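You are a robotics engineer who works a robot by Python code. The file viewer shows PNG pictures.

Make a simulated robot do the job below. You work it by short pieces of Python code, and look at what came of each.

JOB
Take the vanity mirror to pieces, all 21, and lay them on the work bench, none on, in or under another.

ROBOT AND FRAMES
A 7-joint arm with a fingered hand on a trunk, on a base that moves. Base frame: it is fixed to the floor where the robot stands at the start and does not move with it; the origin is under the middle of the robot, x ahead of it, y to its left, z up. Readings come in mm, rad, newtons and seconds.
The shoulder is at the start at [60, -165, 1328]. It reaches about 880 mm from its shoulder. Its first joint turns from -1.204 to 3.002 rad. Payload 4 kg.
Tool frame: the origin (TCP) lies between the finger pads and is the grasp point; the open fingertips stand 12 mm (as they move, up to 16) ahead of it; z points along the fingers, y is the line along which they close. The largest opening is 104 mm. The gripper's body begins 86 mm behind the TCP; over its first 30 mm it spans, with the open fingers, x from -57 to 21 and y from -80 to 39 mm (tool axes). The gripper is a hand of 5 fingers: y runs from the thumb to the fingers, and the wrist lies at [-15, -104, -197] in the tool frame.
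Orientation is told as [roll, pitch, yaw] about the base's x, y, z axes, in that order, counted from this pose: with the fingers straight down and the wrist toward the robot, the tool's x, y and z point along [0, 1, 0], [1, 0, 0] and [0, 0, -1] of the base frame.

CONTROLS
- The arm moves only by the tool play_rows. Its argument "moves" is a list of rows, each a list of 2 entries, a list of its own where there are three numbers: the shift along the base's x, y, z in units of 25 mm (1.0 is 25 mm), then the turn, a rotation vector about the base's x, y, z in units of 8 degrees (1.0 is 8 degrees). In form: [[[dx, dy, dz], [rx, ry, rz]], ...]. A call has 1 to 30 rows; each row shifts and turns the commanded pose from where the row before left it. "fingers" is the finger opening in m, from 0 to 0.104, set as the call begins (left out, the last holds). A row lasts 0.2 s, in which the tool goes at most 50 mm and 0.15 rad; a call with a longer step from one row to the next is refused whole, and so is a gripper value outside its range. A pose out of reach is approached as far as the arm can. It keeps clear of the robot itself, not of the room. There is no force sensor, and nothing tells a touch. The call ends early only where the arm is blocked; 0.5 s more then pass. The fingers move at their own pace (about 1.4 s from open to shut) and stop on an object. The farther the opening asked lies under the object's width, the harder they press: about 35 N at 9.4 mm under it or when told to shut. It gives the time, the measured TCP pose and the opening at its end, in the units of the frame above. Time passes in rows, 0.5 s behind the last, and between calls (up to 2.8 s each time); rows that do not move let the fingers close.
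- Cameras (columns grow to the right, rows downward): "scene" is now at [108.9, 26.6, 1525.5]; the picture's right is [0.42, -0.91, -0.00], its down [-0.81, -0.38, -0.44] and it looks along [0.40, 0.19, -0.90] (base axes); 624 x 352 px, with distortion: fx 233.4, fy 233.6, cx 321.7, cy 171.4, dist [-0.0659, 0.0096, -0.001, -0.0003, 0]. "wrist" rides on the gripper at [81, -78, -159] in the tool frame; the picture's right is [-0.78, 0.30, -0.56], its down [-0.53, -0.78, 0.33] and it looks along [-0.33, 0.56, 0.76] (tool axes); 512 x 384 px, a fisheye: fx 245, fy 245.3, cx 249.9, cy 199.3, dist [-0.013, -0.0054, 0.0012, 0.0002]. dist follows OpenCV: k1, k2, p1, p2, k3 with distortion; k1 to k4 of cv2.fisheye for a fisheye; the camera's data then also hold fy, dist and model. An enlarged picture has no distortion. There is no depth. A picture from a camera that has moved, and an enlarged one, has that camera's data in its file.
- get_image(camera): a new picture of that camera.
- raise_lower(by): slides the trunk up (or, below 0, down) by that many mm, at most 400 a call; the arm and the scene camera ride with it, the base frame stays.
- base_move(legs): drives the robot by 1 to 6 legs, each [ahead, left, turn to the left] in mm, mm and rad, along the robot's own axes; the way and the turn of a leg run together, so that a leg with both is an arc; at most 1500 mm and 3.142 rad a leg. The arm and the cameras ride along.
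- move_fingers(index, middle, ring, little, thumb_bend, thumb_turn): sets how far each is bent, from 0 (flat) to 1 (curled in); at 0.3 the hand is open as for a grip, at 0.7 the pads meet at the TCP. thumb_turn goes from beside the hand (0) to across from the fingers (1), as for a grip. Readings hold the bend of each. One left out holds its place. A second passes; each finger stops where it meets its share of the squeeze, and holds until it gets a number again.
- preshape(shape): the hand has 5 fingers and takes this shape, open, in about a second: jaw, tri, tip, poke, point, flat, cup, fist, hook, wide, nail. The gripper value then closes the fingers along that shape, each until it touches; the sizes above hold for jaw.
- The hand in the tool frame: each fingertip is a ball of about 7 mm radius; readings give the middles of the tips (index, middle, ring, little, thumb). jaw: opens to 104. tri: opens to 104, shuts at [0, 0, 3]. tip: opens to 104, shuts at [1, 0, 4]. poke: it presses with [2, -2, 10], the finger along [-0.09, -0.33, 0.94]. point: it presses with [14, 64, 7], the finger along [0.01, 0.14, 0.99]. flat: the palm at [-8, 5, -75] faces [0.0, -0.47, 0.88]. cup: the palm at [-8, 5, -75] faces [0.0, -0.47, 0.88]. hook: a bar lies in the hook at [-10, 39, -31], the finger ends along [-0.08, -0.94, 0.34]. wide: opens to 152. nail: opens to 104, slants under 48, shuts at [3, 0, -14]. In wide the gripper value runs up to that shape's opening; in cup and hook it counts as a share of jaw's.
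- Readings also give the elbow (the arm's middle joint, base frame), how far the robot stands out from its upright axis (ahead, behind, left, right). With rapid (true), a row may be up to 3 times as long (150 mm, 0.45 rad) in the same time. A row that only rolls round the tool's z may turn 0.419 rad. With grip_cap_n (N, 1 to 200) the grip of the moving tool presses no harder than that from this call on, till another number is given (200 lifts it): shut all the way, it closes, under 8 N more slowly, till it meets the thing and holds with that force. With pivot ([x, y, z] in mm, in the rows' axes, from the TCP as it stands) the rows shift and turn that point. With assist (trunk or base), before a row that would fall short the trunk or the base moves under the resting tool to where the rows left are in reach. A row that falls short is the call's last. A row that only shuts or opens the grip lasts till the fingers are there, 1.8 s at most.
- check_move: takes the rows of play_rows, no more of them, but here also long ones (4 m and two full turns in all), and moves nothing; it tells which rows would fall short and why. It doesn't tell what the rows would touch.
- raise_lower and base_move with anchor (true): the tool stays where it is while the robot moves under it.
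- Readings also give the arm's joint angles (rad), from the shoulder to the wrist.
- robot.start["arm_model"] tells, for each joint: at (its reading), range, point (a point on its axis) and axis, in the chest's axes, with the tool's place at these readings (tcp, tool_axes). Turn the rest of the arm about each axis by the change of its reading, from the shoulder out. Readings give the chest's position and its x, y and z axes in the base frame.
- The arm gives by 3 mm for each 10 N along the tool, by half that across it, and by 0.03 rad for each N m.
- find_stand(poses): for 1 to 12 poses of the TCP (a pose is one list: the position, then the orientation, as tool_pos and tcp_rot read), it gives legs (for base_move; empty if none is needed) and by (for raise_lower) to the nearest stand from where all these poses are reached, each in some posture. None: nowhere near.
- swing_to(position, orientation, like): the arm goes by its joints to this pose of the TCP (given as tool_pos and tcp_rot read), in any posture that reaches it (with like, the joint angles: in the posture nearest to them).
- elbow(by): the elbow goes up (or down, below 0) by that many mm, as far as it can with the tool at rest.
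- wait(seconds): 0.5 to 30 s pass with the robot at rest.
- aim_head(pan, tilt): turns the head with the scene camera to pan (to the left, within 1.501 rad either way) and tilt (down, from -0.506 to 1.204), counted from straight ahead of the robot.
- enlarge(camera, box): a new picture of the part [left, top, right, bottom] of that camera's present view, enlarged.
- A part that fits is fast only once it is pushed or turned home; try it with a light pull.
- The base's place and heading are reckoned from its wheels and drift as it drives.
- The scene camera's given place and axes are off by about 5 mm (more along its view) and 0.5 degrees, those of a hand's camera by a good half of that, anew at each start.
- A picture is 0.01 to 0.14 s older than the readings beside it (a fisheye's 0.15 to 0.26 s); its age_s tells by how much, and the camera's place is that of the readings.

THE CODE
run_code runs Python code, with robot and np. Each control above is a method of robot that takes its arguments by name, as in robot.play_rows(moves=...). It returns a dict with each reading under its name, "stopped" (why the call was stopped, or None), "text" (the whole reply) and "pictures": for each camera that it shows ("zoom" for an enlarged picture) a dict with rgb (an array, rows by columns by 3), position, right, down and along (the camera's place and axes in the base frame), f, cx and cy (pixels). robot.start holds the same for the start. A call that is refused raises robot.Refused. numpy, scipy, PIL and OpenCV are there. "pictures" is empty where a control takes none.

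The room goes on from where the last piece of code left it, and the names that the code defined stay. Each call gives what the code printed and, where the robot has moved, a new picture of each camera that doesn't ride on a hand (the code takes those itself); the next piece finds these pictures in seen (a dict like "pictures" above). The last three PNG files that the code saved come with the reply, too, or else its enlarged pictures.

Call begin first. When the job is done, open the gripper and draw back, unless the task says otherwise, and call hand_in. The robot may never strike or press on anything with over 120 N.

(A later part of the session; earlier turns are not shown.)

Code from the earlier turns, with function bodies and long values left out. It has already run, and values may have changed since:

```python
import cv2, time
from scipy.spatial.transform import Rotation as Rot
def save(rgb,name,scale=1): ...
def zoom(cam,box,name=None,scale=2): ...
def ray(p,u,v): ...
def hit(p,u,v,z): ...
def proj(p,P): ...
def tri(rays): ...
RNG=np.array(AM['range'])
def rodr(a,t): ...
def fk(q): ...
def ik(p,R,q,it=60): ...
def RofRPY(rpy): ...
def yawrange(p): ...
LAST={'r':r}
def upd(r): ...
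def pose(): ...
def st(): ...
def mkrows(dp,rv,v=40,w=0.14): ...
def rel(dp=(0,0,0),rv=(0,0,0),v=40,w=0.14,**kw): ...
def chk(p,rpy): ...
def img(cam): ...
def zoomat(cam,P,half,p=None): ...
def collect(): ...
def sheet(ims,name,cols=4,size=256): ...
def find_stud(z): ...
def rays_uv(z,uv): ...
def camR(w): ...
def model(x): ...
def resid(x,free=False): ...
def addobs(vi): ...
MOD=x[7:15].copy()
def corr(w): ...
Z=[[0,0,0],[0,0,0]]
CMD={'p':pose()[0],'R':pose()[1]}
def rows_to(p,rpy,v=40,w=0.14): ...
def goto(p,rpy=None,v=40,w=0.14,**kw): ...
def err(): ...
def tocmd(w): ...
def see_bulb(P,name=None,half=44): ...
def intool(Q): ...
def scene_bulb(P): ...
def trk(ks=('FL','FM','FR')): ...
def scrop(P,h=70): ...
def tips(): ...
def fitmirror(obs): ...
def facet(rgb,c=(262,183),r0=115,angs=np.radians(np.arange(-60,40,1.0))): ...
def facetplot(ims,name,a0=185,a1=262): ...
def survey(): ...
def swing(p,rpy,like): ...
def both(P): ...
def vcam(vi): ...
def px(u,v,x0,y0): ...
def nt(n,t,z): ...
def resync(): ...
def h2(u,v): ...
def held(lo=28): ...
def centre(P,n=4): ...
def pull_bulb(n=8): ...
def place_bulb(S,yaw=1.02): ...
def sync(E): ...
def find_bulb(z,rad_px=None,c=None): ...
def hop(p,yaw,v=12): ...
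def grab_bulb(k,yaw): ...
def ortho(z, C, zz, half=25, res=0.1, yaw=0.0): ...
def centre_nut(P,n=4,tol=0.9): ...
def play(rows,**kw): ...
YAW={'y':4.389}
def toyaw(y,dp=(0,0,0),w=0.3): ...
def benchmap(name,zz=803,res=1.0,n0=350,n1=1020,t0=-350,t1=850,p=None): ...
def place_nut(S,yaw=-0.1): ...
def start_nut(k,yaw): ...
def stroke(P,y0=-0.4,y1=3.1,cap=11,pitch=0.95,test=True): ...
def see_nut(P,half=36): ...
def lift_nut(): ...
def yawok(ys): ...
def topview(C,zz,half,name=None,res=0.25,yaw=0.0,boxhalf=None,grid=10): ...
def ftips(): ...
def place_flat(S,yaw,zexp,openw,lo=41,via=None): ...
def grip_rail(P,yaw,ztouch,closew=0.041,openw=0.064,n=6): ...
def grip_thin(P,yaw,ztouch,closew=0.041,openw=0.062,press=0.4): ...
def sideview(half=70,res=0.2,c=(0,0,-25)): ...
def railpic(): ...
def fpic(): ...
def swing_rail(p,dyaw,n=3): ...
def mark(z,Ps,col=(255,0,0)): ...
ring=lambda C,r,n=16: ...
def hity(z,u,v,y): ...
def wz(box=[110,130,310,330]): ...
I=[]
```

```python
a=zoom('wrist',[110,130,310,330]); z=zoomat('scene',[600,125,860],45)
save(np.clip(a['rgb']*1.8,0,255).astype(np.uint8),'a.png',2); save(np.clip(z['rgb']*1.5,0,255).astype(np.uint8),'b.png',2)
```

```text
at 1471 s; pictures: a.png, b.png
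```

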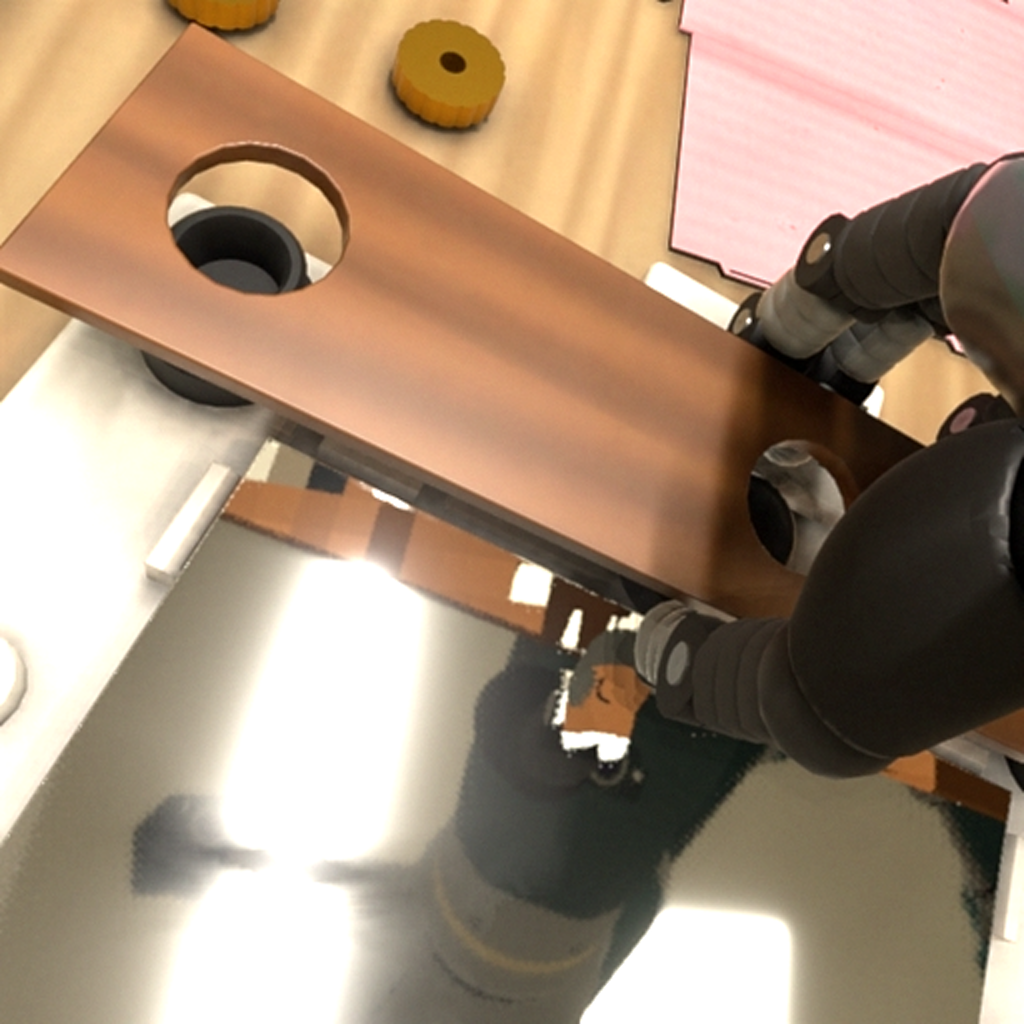

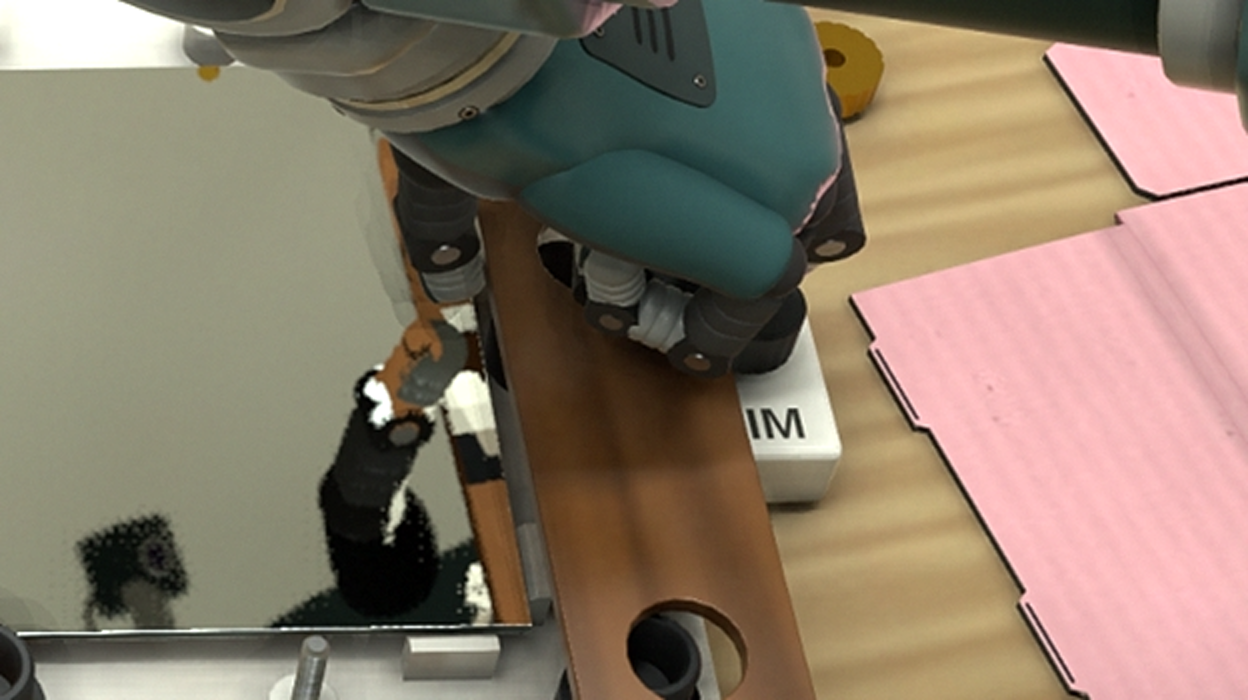

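```python
I=[]
rel([-27,-0.5,0],v=2.5); print(CMD['p'],ftips(),err()); I.append(wz())
rel([0,0,-4],v=1.5); print(CMD['p'],ftips(),err()); I.append(wz())
play([Z]*3,fingers=0.046); print(ftips(),err()); I.append(wz())
play([Z]*3,fingers=0.056); rel([0,0,10],v=3); print(ftips(),err()); I.append(wz())
sheet(I,'a.png',2,600)
```

```text
[605.5 122.9 850. ] (34.6, [8.2, 24.5, 3.3], [-9.5, 25.0, 4.6], [-25.4, -6.8, -57.7], [0.5, -26.8, 2.6]) [2.3   2.1   1.4   3.672 5.924 0.843]
[605.5 122.9 846. ] (34.6, [8.2, 24.5, 3.3], [-9.5, 25.0, 4.6], [-25.4, -6.8, -57.7], [0.5, -26.8, 2.6]) [1.2   3.1   1.7   3.672 5.924 0.843]
(45.4, [9.9, 30.1, 4.1], [-8.3, 30.2, 3.8], [-25.2, -7.2, -56.0], [0.4, -30.8, 3.7]) [1.2   2.9   1.9   3.672 5.924 0.843]
(55.0, [9.0, 35.1, 4.1], [-9.8, 34.9, 3.8], [-25.2, -6.9, -55.4], [-0.4, -36.0, 2.8]) [0.9   2.8   1.3   3.672 5.924 0.843]
at 1478 s; pictures: scene, a.png
```

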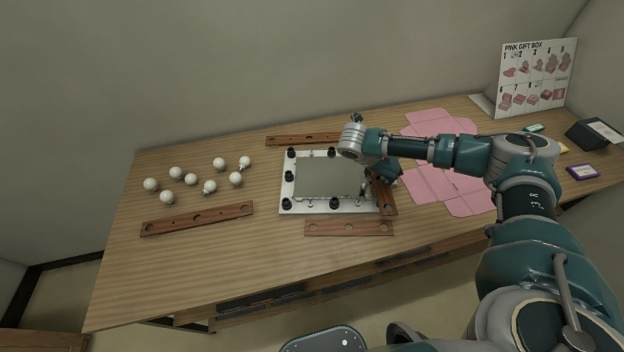

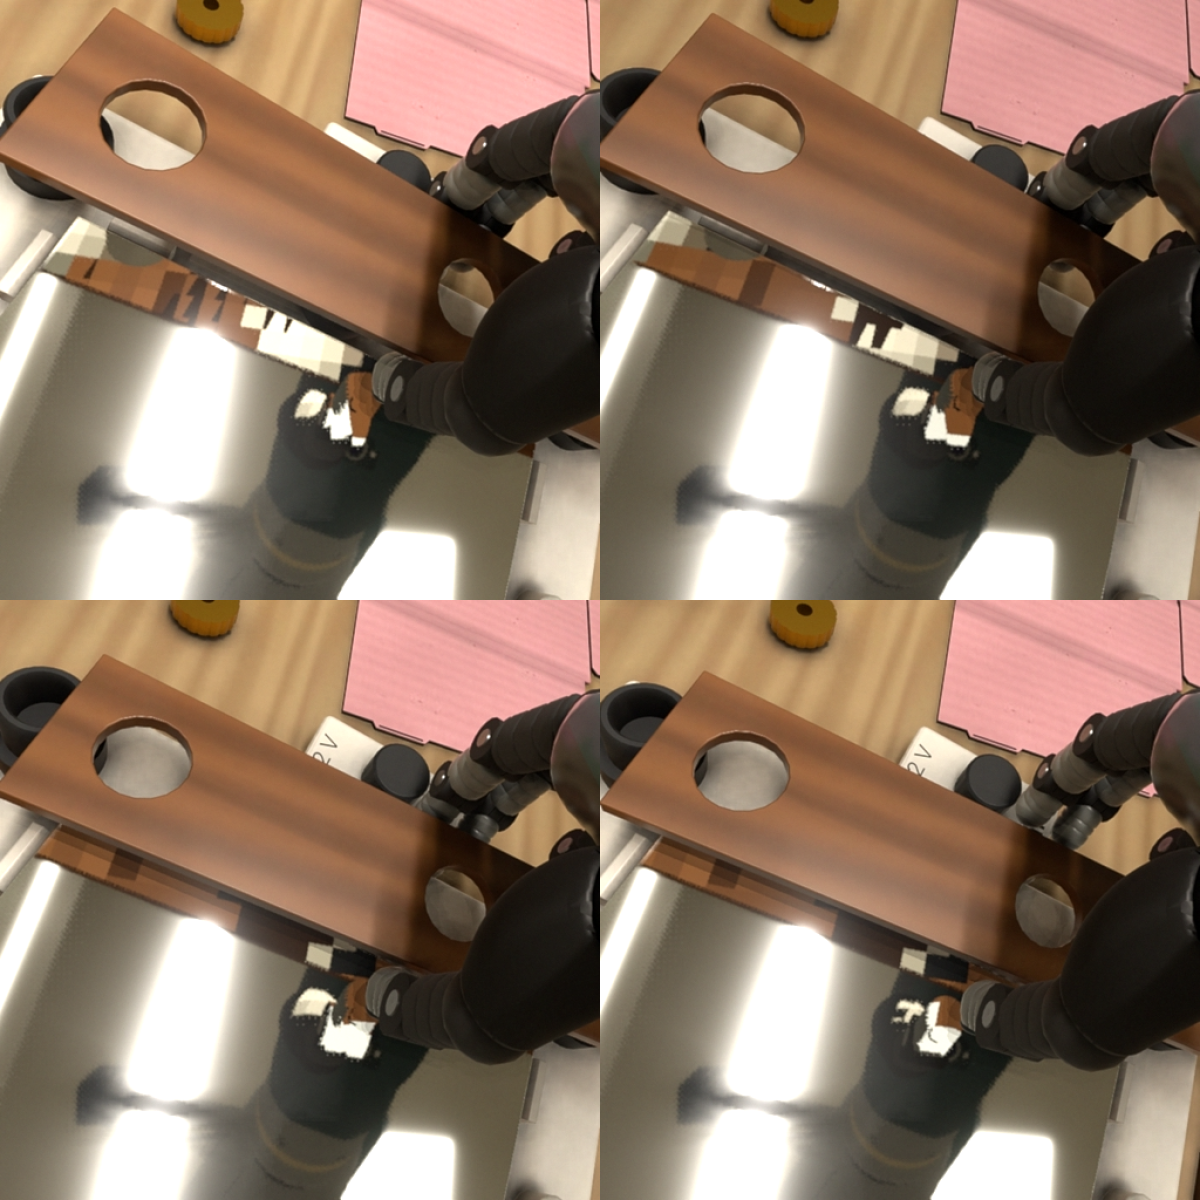

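```python
play([Z],fingers=0.064); rel([0,0,22],v=6); goto([604,124,880],[0,0,-1.587],v=5,w=0.05); E=[err()]
upd(robot.preshape(shape='jaw')); play([Z]*3,fingers=0.064,grip_cap_n=15); E.append(err()); rel([0,0,-8],v=4); E.append(err()); print(E); sync(E)
o=topview([630,124,858],858,110,None,res=0.25)
save(np.clip(o*1.5,0,255).astype(np.uint8),'a.png'); print(ftips(),CMD['p'])
print(robot.check_move(moves=[[[0,0,0],[0,0,0]]])['text'][:200])
print(chk(nt(425,255,815),[0,0,0.235]))
```

```text
[array([ 0.8  ,  3.3  ,  2.7  ,  5.918, -5.097, -0.015]), array([ 0.6  ,  3.1  ,  2.4  ,  5.918, -5.097, -0.015]), array([ 2.7  ,  3.3  ,  1.8  ,  5.918, -5.097, -0.015])]
(66.6, [6.4, 38.6, 4.1], [-10.7, 38.9, 4.1], [-27.8, 39.9, 0.1], [-0.6, -39.7, 4.5]) [605.367 127.233 874.3  ]
every row is in reach
fingertips at the last pose, as now bent (base frame): [[611.0, 88.0, 869.0], [594.0, 88.0, 869.0], [577.0, 87.0, 873.0], [562.0, 86.0, 885.0], [606.0, 167.0, 869.0]]
every row is in reach
fingertips at the last pose, as now bent (base frame): [[390.0, 361.0, 810.0], [394.0, 345.0, 810.0], [399.0, 329.0, 814.0], [404.0, 314.0, 827.0], [315.0, 337.0, 810.0]]
at 1485 s; pictures: scene, a.png
```

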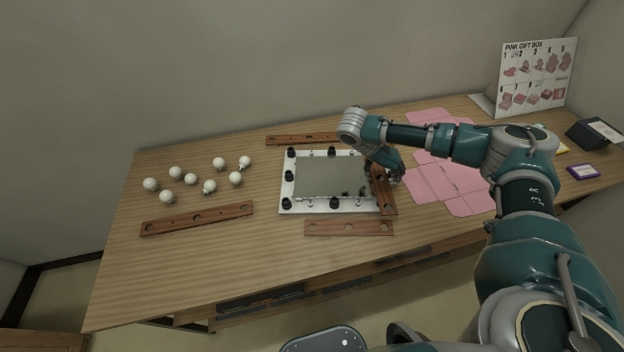

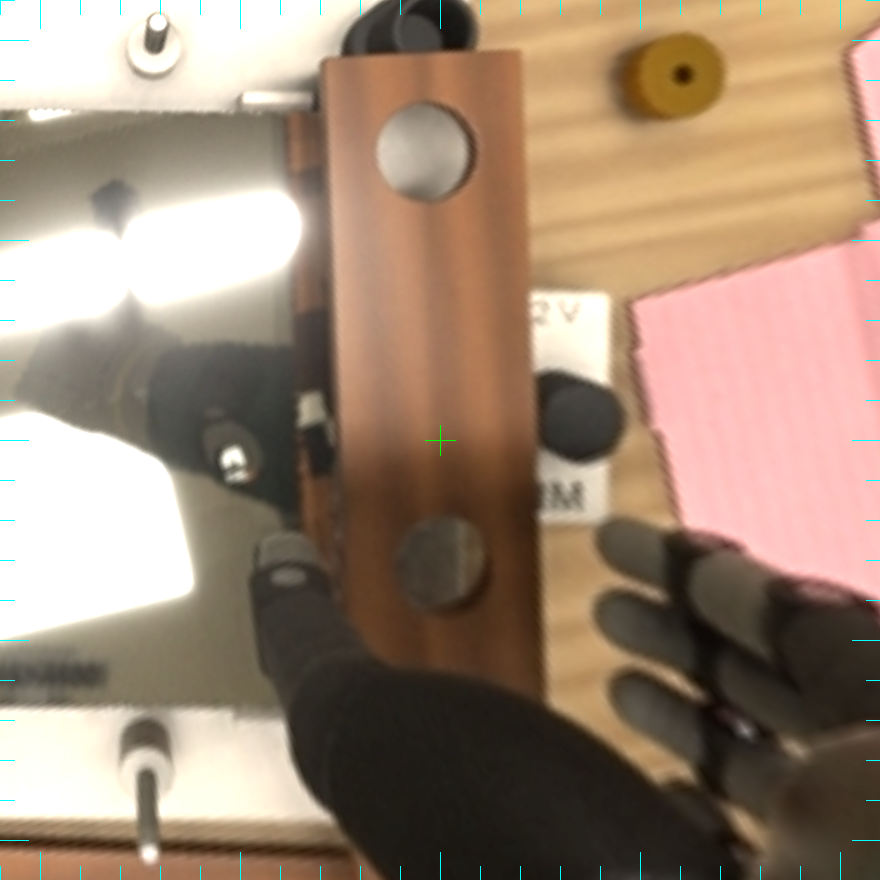

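```python
I=[]
goto([601,123.1,866],[0,0,-1.532],v=4,w=0.03); YAW['y']=-1.532; e1=err(); goto([601,123.1,859.2],v=3); print(e1,err()); I.append(wz())
play([Z]*5,fingers=0.041,grip_cap_n=15); print(ftips(),err()); I.append(wz())
rel([0,0,6],v=2); print(ftips(),err()); I.append(wz())
rel([0,0,12],v=3); print(ftips(),err()); I.append(wz())
sheet(I,'a.png',2,600)
```

```text
[-0.7   -0.2   -1.    -5.318  7.792  2.98 ] [-0.4   -0.4   -2.6   -3.32   7.873  2.988]
(43.3, [6.1, 27.9, 3.9], [-10.2, 27.8, 3.7], [-28.0, 27.9, 0.2], [-0.3, -33.2, 3.1]) [-0.3   -0.6   -2.7   -3.32   7.873  2.988]
(43.3, [6.1, 27.9, 3.9], [-10.2, 27.8, 3.7], [-28.0, 27.9, 0.2], [-0.3, -33.2, 3.1]) [ 0.4   -0.8   -1.9   -3.32   7.873  2.988]
(43.3, [6.1, 27.9, 3.9], [-10.2, 27.8, 3.7], [-28.0, 27.9, 0.2], [-0.3, -33.2, 3.1]) [ 0.4   -0.1   -0.8   -3.32   7.873  2.988]
at 1492 s; pictures: scene, a.png
```

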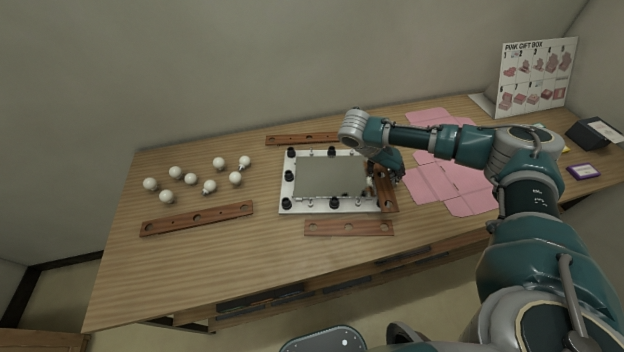

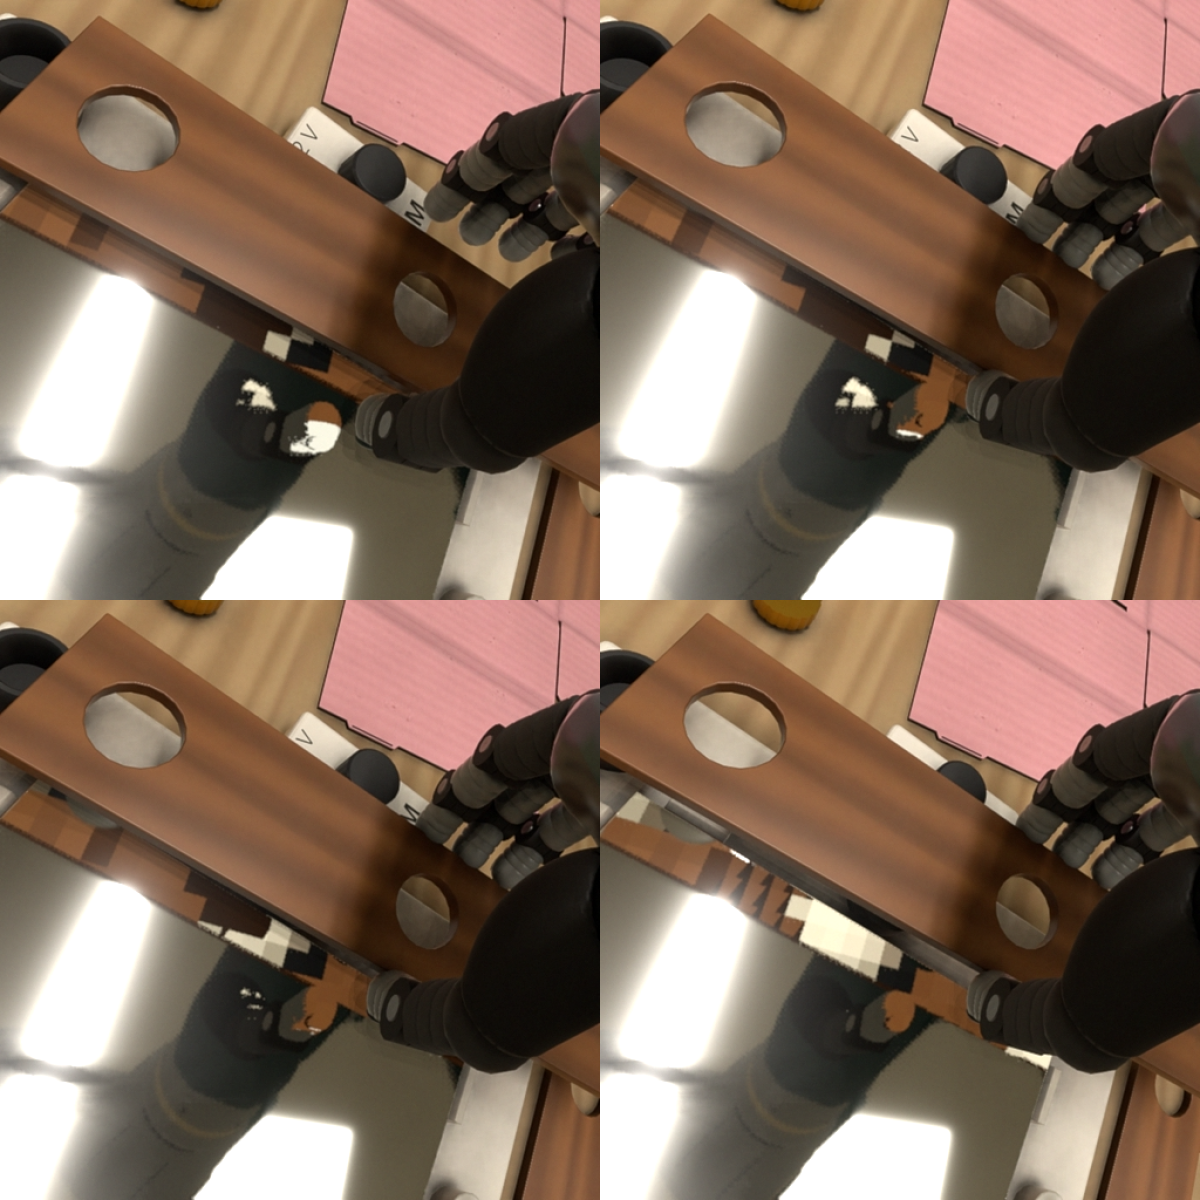

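```python
rel([0,0,5],v=3)
goto([530,190,CMD['p'][2]+5],[0,0,-0.5],v=14,w=0.07); YAW['y']=-0.5; print(ftips())
assert ftips()[0]>41.5
I=[wz()]
S=nt(429,250,0)
I+=place_flat(S,0.235,812,0.060,lo=41.5)
sheet(I,'a.png',3,420); print(st())
```

```text
(42.6, [6.1, 27.9, 3.9], [-10.2, 27.8, 3.7], [-27.3, 28.0, -0.3], [-0.3, -33.2, 3.1])
time_s: 1499.6
tool_pos: [402.1, 309.9, 895.6]
tcp_rot: [-0.003, -0.005, 0.06]
opening: 43.0
shape: jaw
bend: [0.54, 0.54, 0.55, 0.59, 0.52, 1.0]
fingertips: [[6.1, 27.9, 3.9], [-10.2, 27.8, 3.7], [-27.4, 27.9, -0.3], [-43.3, 23.1, -11.8], [0.4, -33.0, 3.4]]
joint angles: [1.293, 0.761, -1.899, 2.517, 0.438, -1.73, 1.993]
elbow: [429.3, 4.6, 1145.7]
out of reach, approached as far as the arm can:  [  43.123  -33.139   -3.6     -2.235   -5.393 -175.007]
Traceback (most recent call last):
  File "code138", line 6, in <module>
    I+=place_flat(S,0.235,812,0.060,lo=41.5)
       ~~~~~~~~~~^^^^^^^^^^^^^^^^^^^^^^^^^^^
  File "code100", line 5, in place_flat
    goto(np.r_[S[:2],CMD['p'][2]],[0,0,yaw],v=16,w=0.05); YAW['y']=yaw; print(ftips(),LAST['r']['elbow']); assert ftips()[0]>lo
    ~~~~^^^^^^^^^^^^^^^^^^^^^^^^^^^^^^^^^^^^^^^^^^^^^^^^
  File "code15", line 17, in goto
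    def goto(p,rpy=None,v=40,w=0.14,**kw): return play(rows_to(p,rpy,v,w),**kw)
                                                  ~~~~^^^^^^^^^^^^^^^^^^^^^^^^^
  File "code79", line 11, in play
    print(r['text'][:400],e); resync(); raise RuntimeError('stopped or short')
                                        ^^^^^^^^^^^^^^^^^^^^^^^^^^^^^^^^^^^^^^
RuntimeError: stopped or short
at 1500 s; pictures: scene, 2807_zoom.png
```

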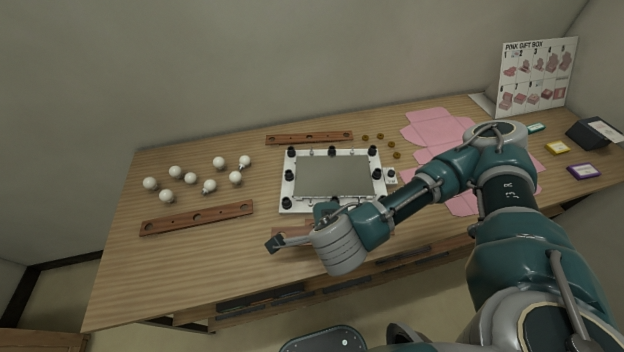

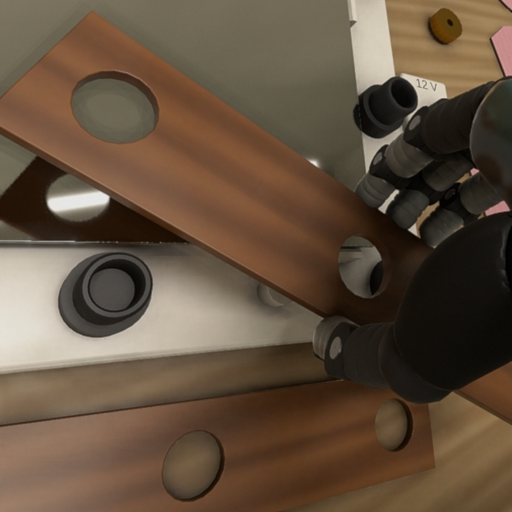

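```python
goto([398,313,848],[0,0,0.1],v=12,w=0.05); print(st(),ftips())
print(robot.check_move(moves=[[[float(x) for x in (nt(429,250,838)-CMD['p'])/25],[0,0,0.135/np.radians(8)]]])['text'][:200])
assert ftips()[0]>41.5
goto(nt(429,250,836),[0,0,0.235],v=10,w=0.04); YAW['y']=0.235; E=[err()]; print(st(),ftips())
goto(nt(429,250,824),v=5); E.append(err()); sync(E); goto(nt(429,250,817),[0,0,0.235],v=4)
for i in range(8):
    rel([0,0,-1.5]); e=err(); print(CMD['p'][2],e)
    if e[2]>2.2 and CMD['p'][2]<813.5: break
I=[wz()]; rel([0,0,max(e[2],0)+0.3]); play([Z]*4,fingers=0.060); rel([0,0,20],v=6); I.append(wz()); sheet(I,'a.png',2,512)
```

```text
t 1500.7 pos [398.9, 311.6, 849.6] rot [-0.003, 0.002, 0.101] open 43.0 q [1.215, 0.747, -1.991, 2.431, 0.291, -1.635, 1.99] elb [421.7, 4.0, 1122.9] chest [41.7, 303.7, 1222.5]
None (43.0, [6.1, 27.9, 3.9], [-10.2, 27.8, 3.7], [-27.2, 27.3, -0.3], [0.4, -33.0, 3.4])
every row is in reach
fingertips at the last pose, as now bent (base frame): [[384.0, 354.0, 834.0], [388.0, 337.0, 834.0], [391.0, 322.0, 838.0], [391.0, 305.0, 850.0], [327.0, 334.0, 835.0]]
t 1502.2 pos [358.5, 341.8, 837.1] rot [0.003, 0.005, 0.238] open 43.0 q [1.159, 0.627, -2.042, 2.436, 0.211, -1.667, 1.976] elb [431.2, 42.0, 1101.4] chest [42.9, 303.4, 1221.8]
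None (43.0, [6.1, 27.9, 3.9], [-10.2, 27.8, 3.7], [-27.7, 28.1, -0.5], [0.4, -33.0, 3.4])
815.5 [-0.277 -0.339 -0.5   -6.805 -1.64   3.   ]
814.0 [ 0.323 -0.039  1.    -6.805 -1.64   3.   ]
812.5 [-0.077  0.161  0.8   -8.749 -2.109  3.   ]
811.0 [ 1.323 -1.139  0.4   -6.805 -1.64   3.   ]
809.5 [ 1.523 -0.939  1.7   -5.873 -5.523  0.986]
808.0 [ 1.723 -0.839  3.    -3.692 -6.03   1.987]
at 1511 s; pictures: scene, a.png
```

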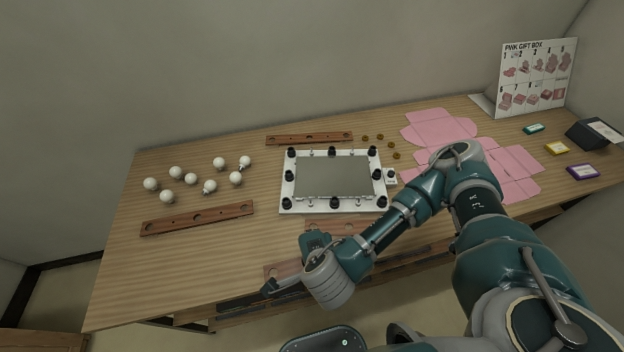

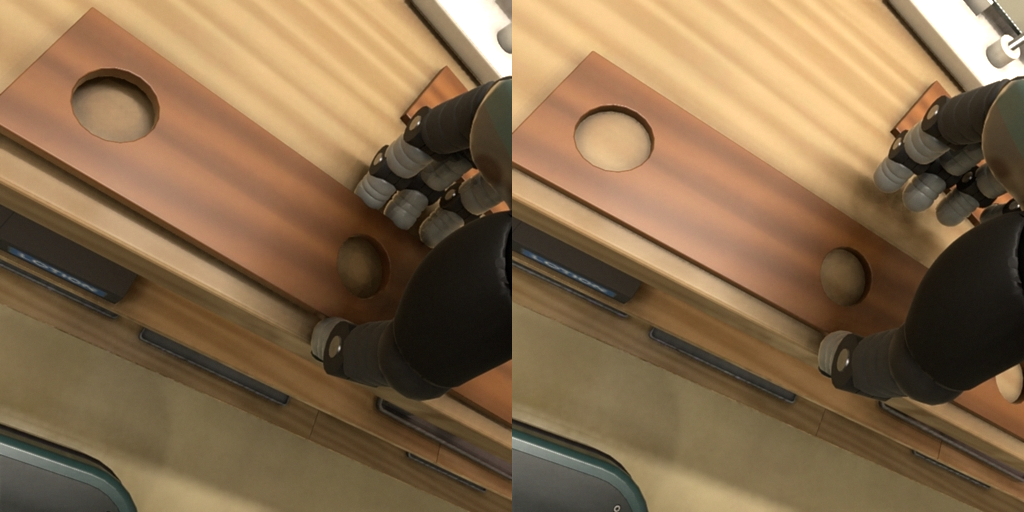

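```python
goto([400,330,860],[0,0,0.1],v=15); goto([500,230,915],[0,0,0.0],v=25); YAW['y']=0
print(MOD)
benchmap('a.png')
z=zoomat('scene',[528,343,825],20); save(np.clip(z['rgb']*1.2,0,255).astype(np.uint8),'b.png',2)
z=zoomat('scene',[736,340,825],20); save(np.clip(z['rgb']*1.2,0,255).astype(np.uint8),'c.png',2)
```

```text
[633.5   270.     -0.017 103.987 143.529  71.807 877.583 857.   ]
at 1514 s; pictures: scene, a.png, b.png, c.png
```

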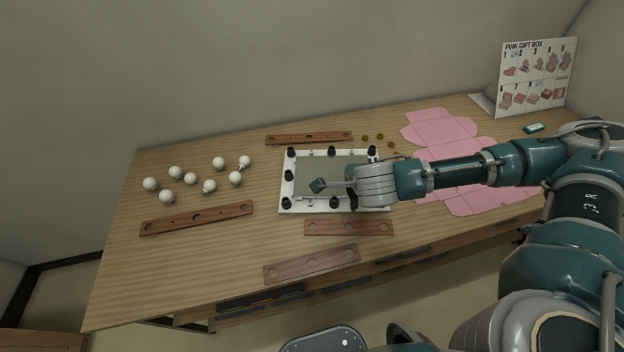

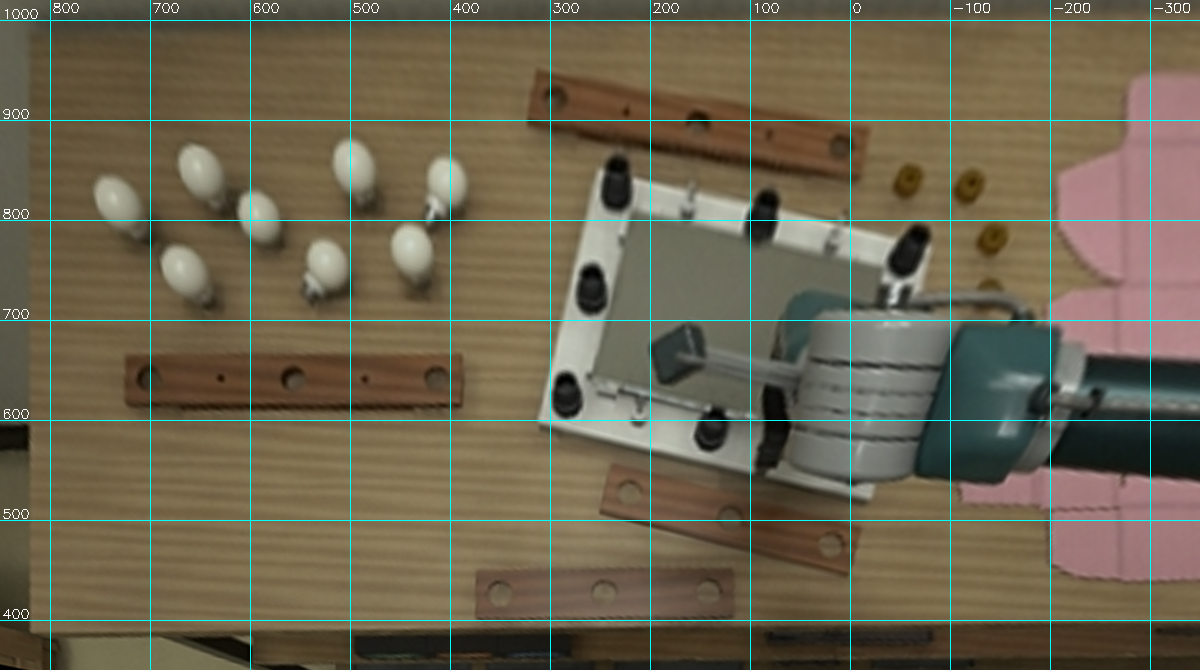

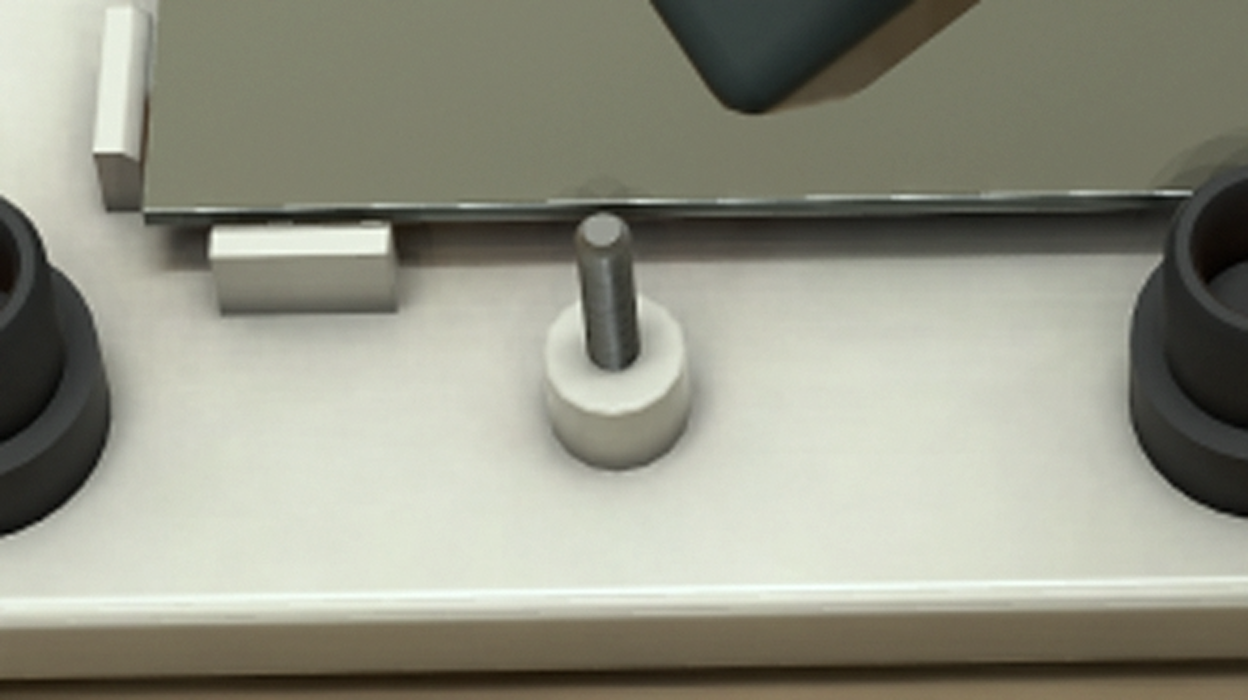

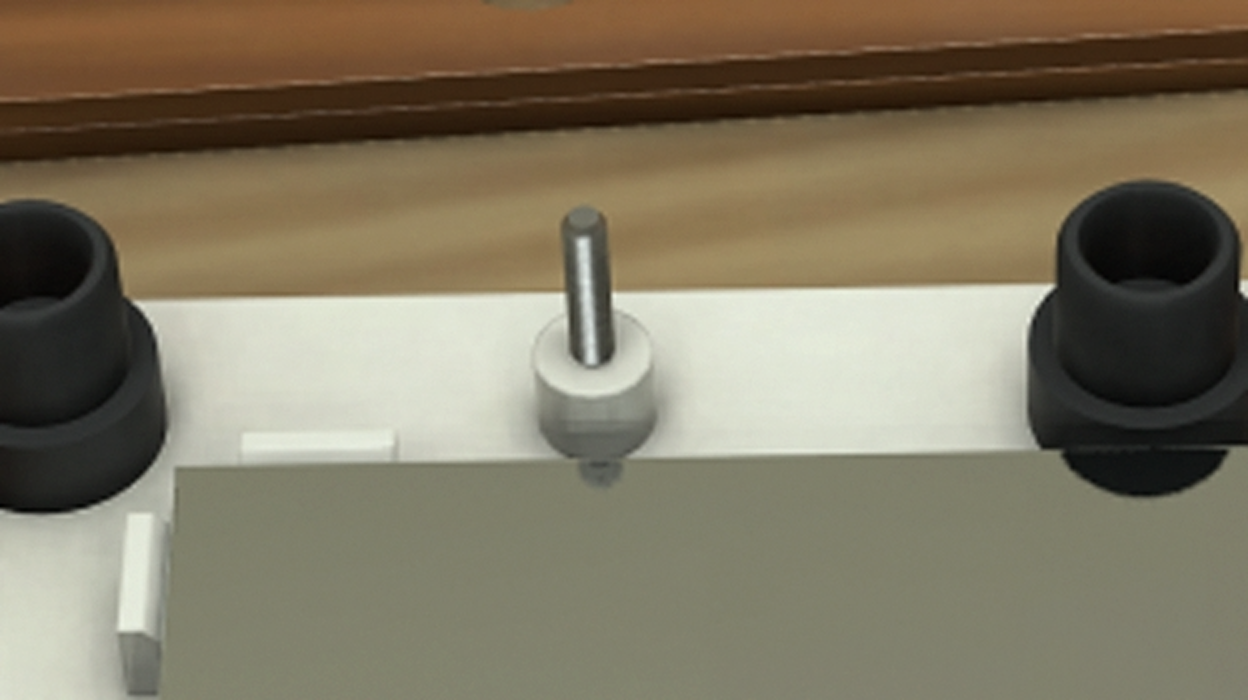

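```python
goto([600,330,1010],[0,0,0.6],v=25); goto([640,400,1050],[0,0,1.55],v=25); YAW['y']=1.55; print(st())
upd(robot.preshape(shape='jaw')); print(LAST['r']['bend'],LAST['r']['fingertips'])
s=img('scene'); print(s['position'])
I=[]
for b in (0.5,0.7,0.85,1.0):
    r=upd(robot.move_fingers(thumb_bend=b)); print(b,r['bend'],r['fingertips'][4]); I.append(sideview(half=80,res=0.25,c=(0,-10,-45)))
sheet(I,'a.png',2,640)
```

```text
t 1518.8 pos [640.9, 399.5, 1048.4] rot [-0.006, -0.005, 1.549] open 61.7 q [1.583, 0.656, -1.536, 1.405, 1.939, -1.07, -0.651] elb [454.1, 39.6, 1236.8] chest [43.2, 304.2, 1230.5]
None
[0.31, 0.3, 0.3, 0.34, 0.33, 0.97] [[6.1, 58.2, 3.3], [-10.9, 59.9, 3.6], [-27.8, 59.0, 0.2], [-41.5, 53.5, -16.8], [-0.7, -58.3, 1.9]]
[ 170.6  314.1 1441.3]
0.5 [0.3, 0.3, 0.3, 0.31, 0.58, 0.97] [3.5, -35.6, 2.8]
0.7 [0.3, 0.3, 0.3, 0.31, 0.72, 0.98] [5.8, -7.8, 2.6]
0.85 [0.3, 0.3, 0.3, 0.31, 0.96, 0.86] [2.4, 16.0, -9.5]
1.0 [0.3, 0.3, 0.3, 0.31, 1.0, 0.86] [1.6, 27.1, -16.0]
at 1525 s; pictures: scene, a.png
```

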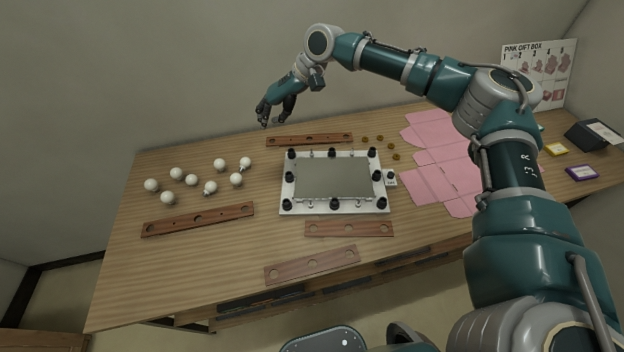

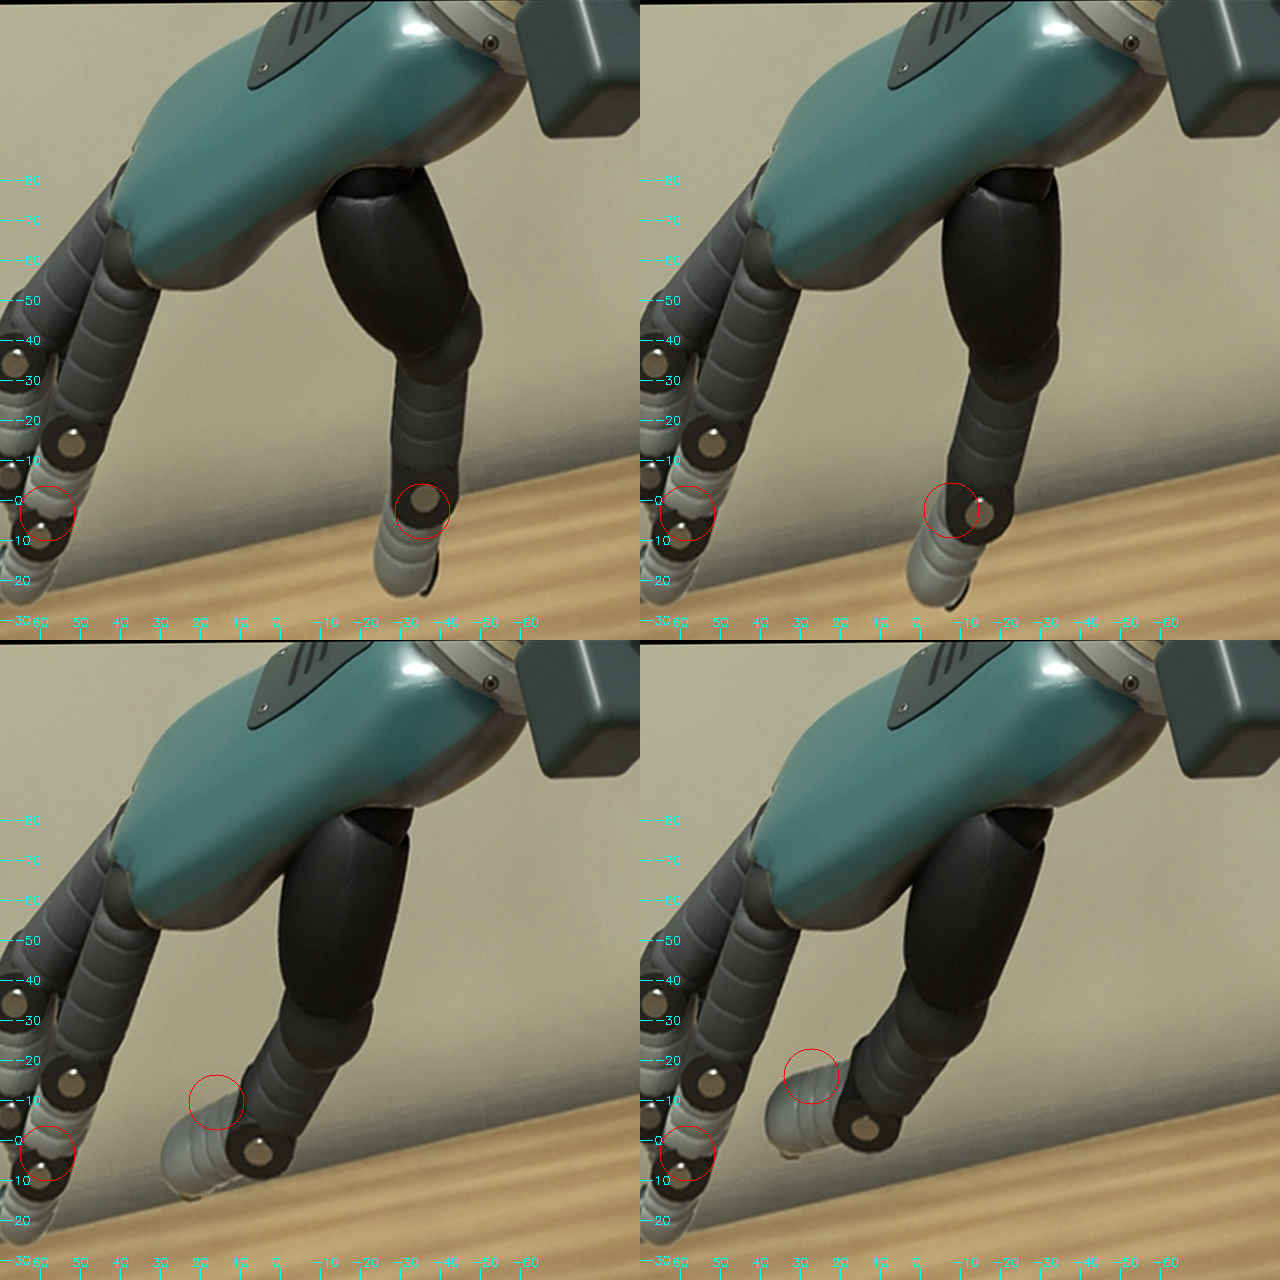

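```python
r=upd(robot.move_fingers(thumb_bend=0.77)); print(r['bend'],r['fingertips'][4]); o=sideview(half=80,res=0.25,c=(0,-10,-45)); save(o,'a.png')
print({k:v for k,v in LAST['r'].items() if k not in('text','pictures')})
def chestT(n,t,h,z):
    c=nt(n,t,z); Rz=Rot.from_euler('z',h).as_matrix(); return c,Rz
ps=-0.017
KEY=[([548,310,837],[0,-0.70,ps]),([590,310,917],[0,-0.85,ps]),([690,270,980],[0,-0.17,ps]),([690,270,1040],[0,0,ps]),(nt(600,540,1040),[0,0,0.235]),(nt(590,540,960),[0,-0.17,0.235]),(nt(490,540,900),[0,-0.8,0.235]),(nt(440,540,825),[0,-0.70,0.235]),(nt(410,540,825),[0,-0.70,0.235])]
def path_ok(n,t,h,z,verbose=False):
    c,Rz=chestT(n,t,h,z); q=np.array([0.5,0.6,-0.6,2.1,0.7,-1.5,0.4]); mg=9; out=[]
    for i,(p,rpy) in enumerate(KEY):
        q,ok=ik(Rz.T@(np.array(p,float)-c),Rz.T@RofRPY(rpy),q,120); m=np.minimum(q-RNG[:,0],RNG[:,1]-q).min(); out.append((ok,round(float(m),2)))
        if verbose: pp=fk(q)[2]; print(ok,np.round(q,2),'elb',np.round(pp[3]),'wr',np.round(pp[6]))
    return out
for n in (60,0,-40):
    for t in (288,400,480):
        for z in (1223,1150):
            o=path_ok(n,t,0.235,z); print(n,t,z,''.join('+' if a else '-' for a,b in o),[b for a,b in o])
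```

```text
[0.3, 0.3, 0.3, 0.31, 0.84, 0.99] [-1.6, 7.8, -3.2]
{'stopped': None, 'time_s': 1526.1, 'tool_pos': [640.9, 399.5, 1048.5], 'tcp_rot': [-0.006, -0.005, 1.549], 'opening': 36.4, 'shape': 'fingers', 'bend': [0.3, 0.3, 0.3, 0.31, 0.84, 0.99], 'fingertips': [[6.1, 58.2, 3.3], [-10.9, 59.9, 3.6], [-27.8, 59.0, 0.2], [-43.1, 57.3, -18.3], [-1.6, 7.8, -3.2]], 'joint angles': [1.583, 0.656, -1.536, 1.405, 1.939, -1.07, -0.651], 'elbow': [453.7, 41.3, 1236.1], 'trunk travel left (down, up)': [-725.0, 185.0], 'robot x, y, heading': [41.4, 306.1, 0.242], 'stands out': [673.0, 240.0, 240.0, 428.0], 'chest position': [43.2, 304.2, 1230.5], 'chest axes': [[0.9716, 0.2366, -0.0032], [-0.2366, 0.9716, 0.0024], [0.0036, -0.0015, 1.0]], 'head pan, tilt': [-0.251, 0.902]}
60 288 1223 +++++++++ [0.64, 0.59, 0.52, 0.28, 0.03, 0.12, 0.21, 0.2, 0.19]
60 288 1150 +++++++++ [0.45, 0.44, 0.37, 0.16, 0.09, 0.17, 0.04, 0.03, 0.04]
60 400 1223 +++++++++ [0.6, 0.57, 0.67, 0.42, 0.09, 0.26, 0.23, 0.23, 0.17]
60 400 1150 +++++++++ [0.42, 0.41, 0.52, 0.3, 0.05, 0.17, 0.03, 0.03, 0.04]
60 480 1223 +++++++++ [0.65, 0.62, 0.83, 0.57, 0.08, 0.28, 0.36, 0.36, 0.3]
60 480 1150 +++++++++ [0.47, 0.47, 0.68, 0.44, 0.05, 0.2, 0.05, 0.03, 0.03]
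0 288 1223 +++++++++ [0.63, 0.64, 0.65, 0.44, 0.03, 0.11, 0.22, 0.21, 0.21]
0 288 1150 +++++++++ [0.63, 0.64, 0.52, 0.34, 0.03, 0.12, 0.2, 0.18, 0.11]
0 400 1223 +++++++++ [0.72, 0.74, 0.78, 0.56, 0.21, 0.37, 0.5, 0.5, 0.44]
0 400 1150 +++++++++ [0.6, 0.61, 0.64, 0.45, 0.11, 0.27, 0.33, 0.31, 0.25]
0 480 1223 +++++++++ [0.8, 0.81, 0.91, 0.67, 0.21, 0.41, 0.54, 0.55, 0.51]
0 480 1150 +++++++++ [0.64, 0.66, 0.76, 0.56, 0.1, 0.27, 0.38, 0.38, 0.32]
-40 288 1223 +++++++++ [0.58, 0.59, 0.62, 0.58, 0.03, 0.12, 0.2, 0.19, 0.19]
-40 288 1150 +++++++++ [0.68, 0.68, 0.64, 0.49, 0.03, 0.14, 0.19, 0.17, 0.15]
-40 400 1223 +++++++++ [0.68, 0.69, 0.84, 0.68, 0.25, 0.33, 0.52, 0.53, 0.54]
-40 400 1150 +++++++++ [0.73, 0.75, 0.74, 0.59, 0.22, 0.32, 0.47, 0.45, 0.39]
-40 480 1223 +++++++++ [0.77, 0.77, 0.84, 0.56, 0.3, 0.5, 0.63, 0.67, 0.62]
-40 480 1150 +++++++++ [0.78, 0.81, 0.86, 0.48, 0.2, 0.36, 0.48, 0.49, 0.43]
at 1526 s; pictures: scene, a.png
```

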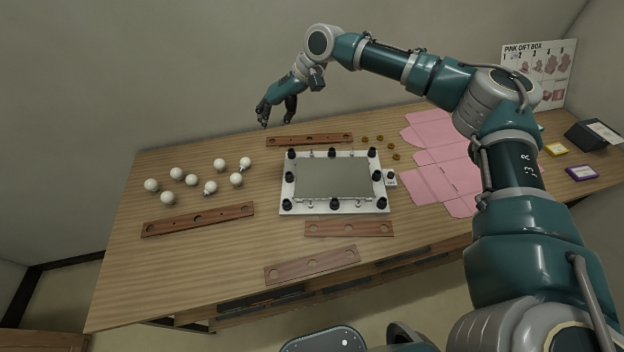

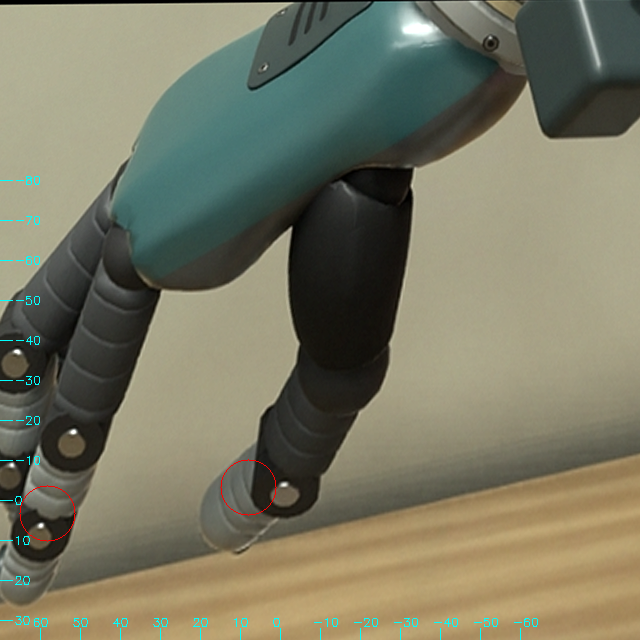

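```python
goto([600,330,1020],[0,0,0.7],v=25); goto([560,300,1000],[0,0,0.0],v=25); YAW['y']=0
upd(robot.aim_head(pan=1.45,tilt=1.1)); s=img('scene'); o=cv2.resize(s['rgb'],None,fx=2,fy=2,interpolation=cv2.INTER_CUBIC)
for (n,t) in [(-240,690),(240,690),(0,690),(-240,450)]:
    u,v=proj(s,nt(n,t,0))[0]*2; cv2.circle(o,(int(u),int(v)),6,(255,0,0),-1)
save(np.clip(o*1.4,0,255).astype(np.uint8),'a.png')
```

```text
at 1532 s; pictures: scene, a.png
```

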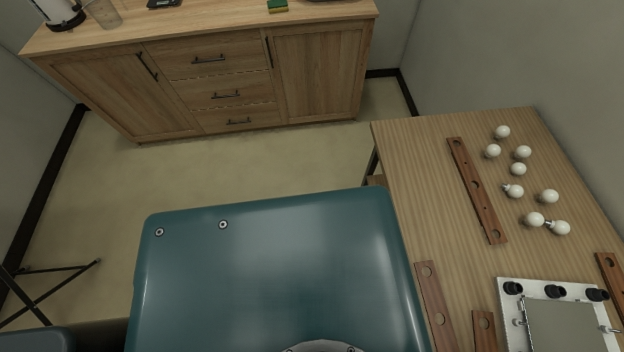

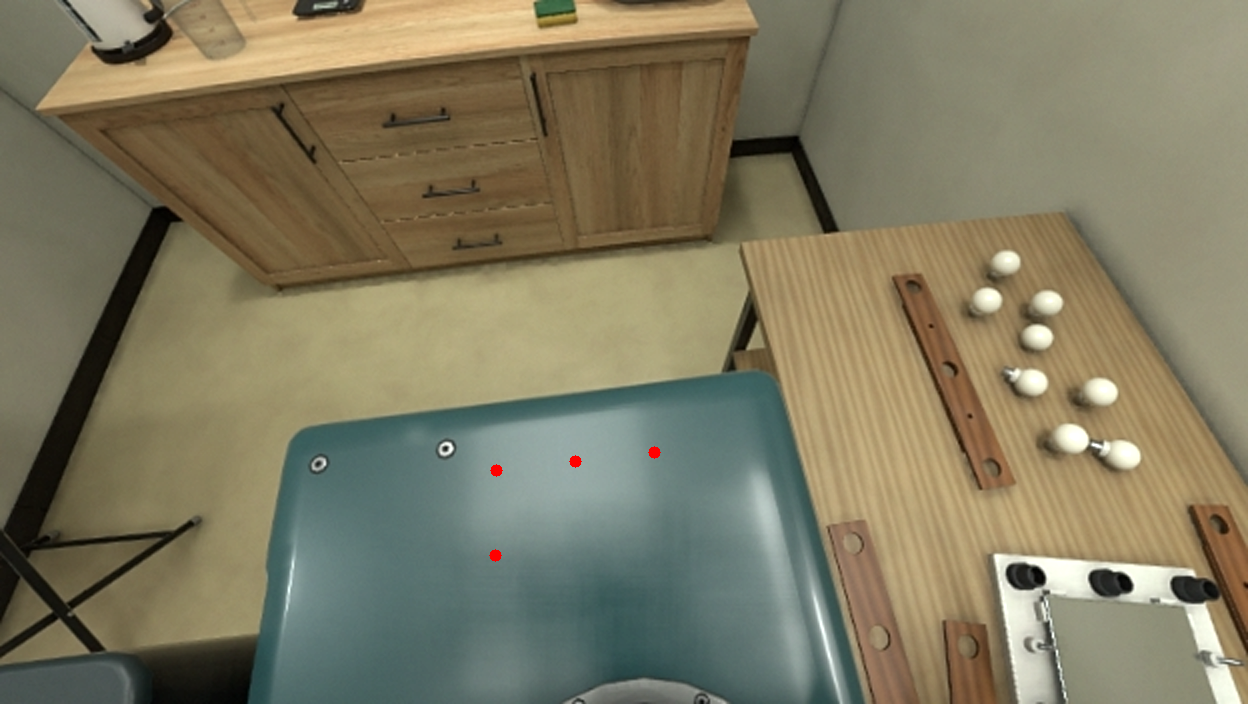

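```python
upd(robot.aim_head(pan=-0.3,tilt=0.8))
r=upd(robot.base_move(legs=[[-110,160,0]])); print(r['robot x, y, heading'],r['chest position']); resync(); print(st(),CMD)
benchmap('a.png')
z=zoomat('scene',[560,270,830],45); save(np.clip(z['rgb']*1.2,0,255).astype(np.uint8),'b.png',2)
```

```text
[-103.0, 430.3, 0.244] [-101.4, 432.6, 1218.2]
t 1536.5 pos [416.8, 429.4, 1001.1] rot [-0.004, -0.004, 0.003] open 38.1 q [1.691, 0.88, -1.773, 2.18, 0.913, -1.445, 1.616] elb [275.6, 102.5, 1241.7] chest [-101.4, 432.6, 1218.2]
None {'p': array([ 416.8,  429.4, 1001.1]), 'R': array([[-0.003,  1.   ,  0.004],
       [ 1.   ,  0.003, -0.004],
       [-0.004,  0.004, -1.   ]])}
at 1537 s; pictures: scene, a.png, b.png
```

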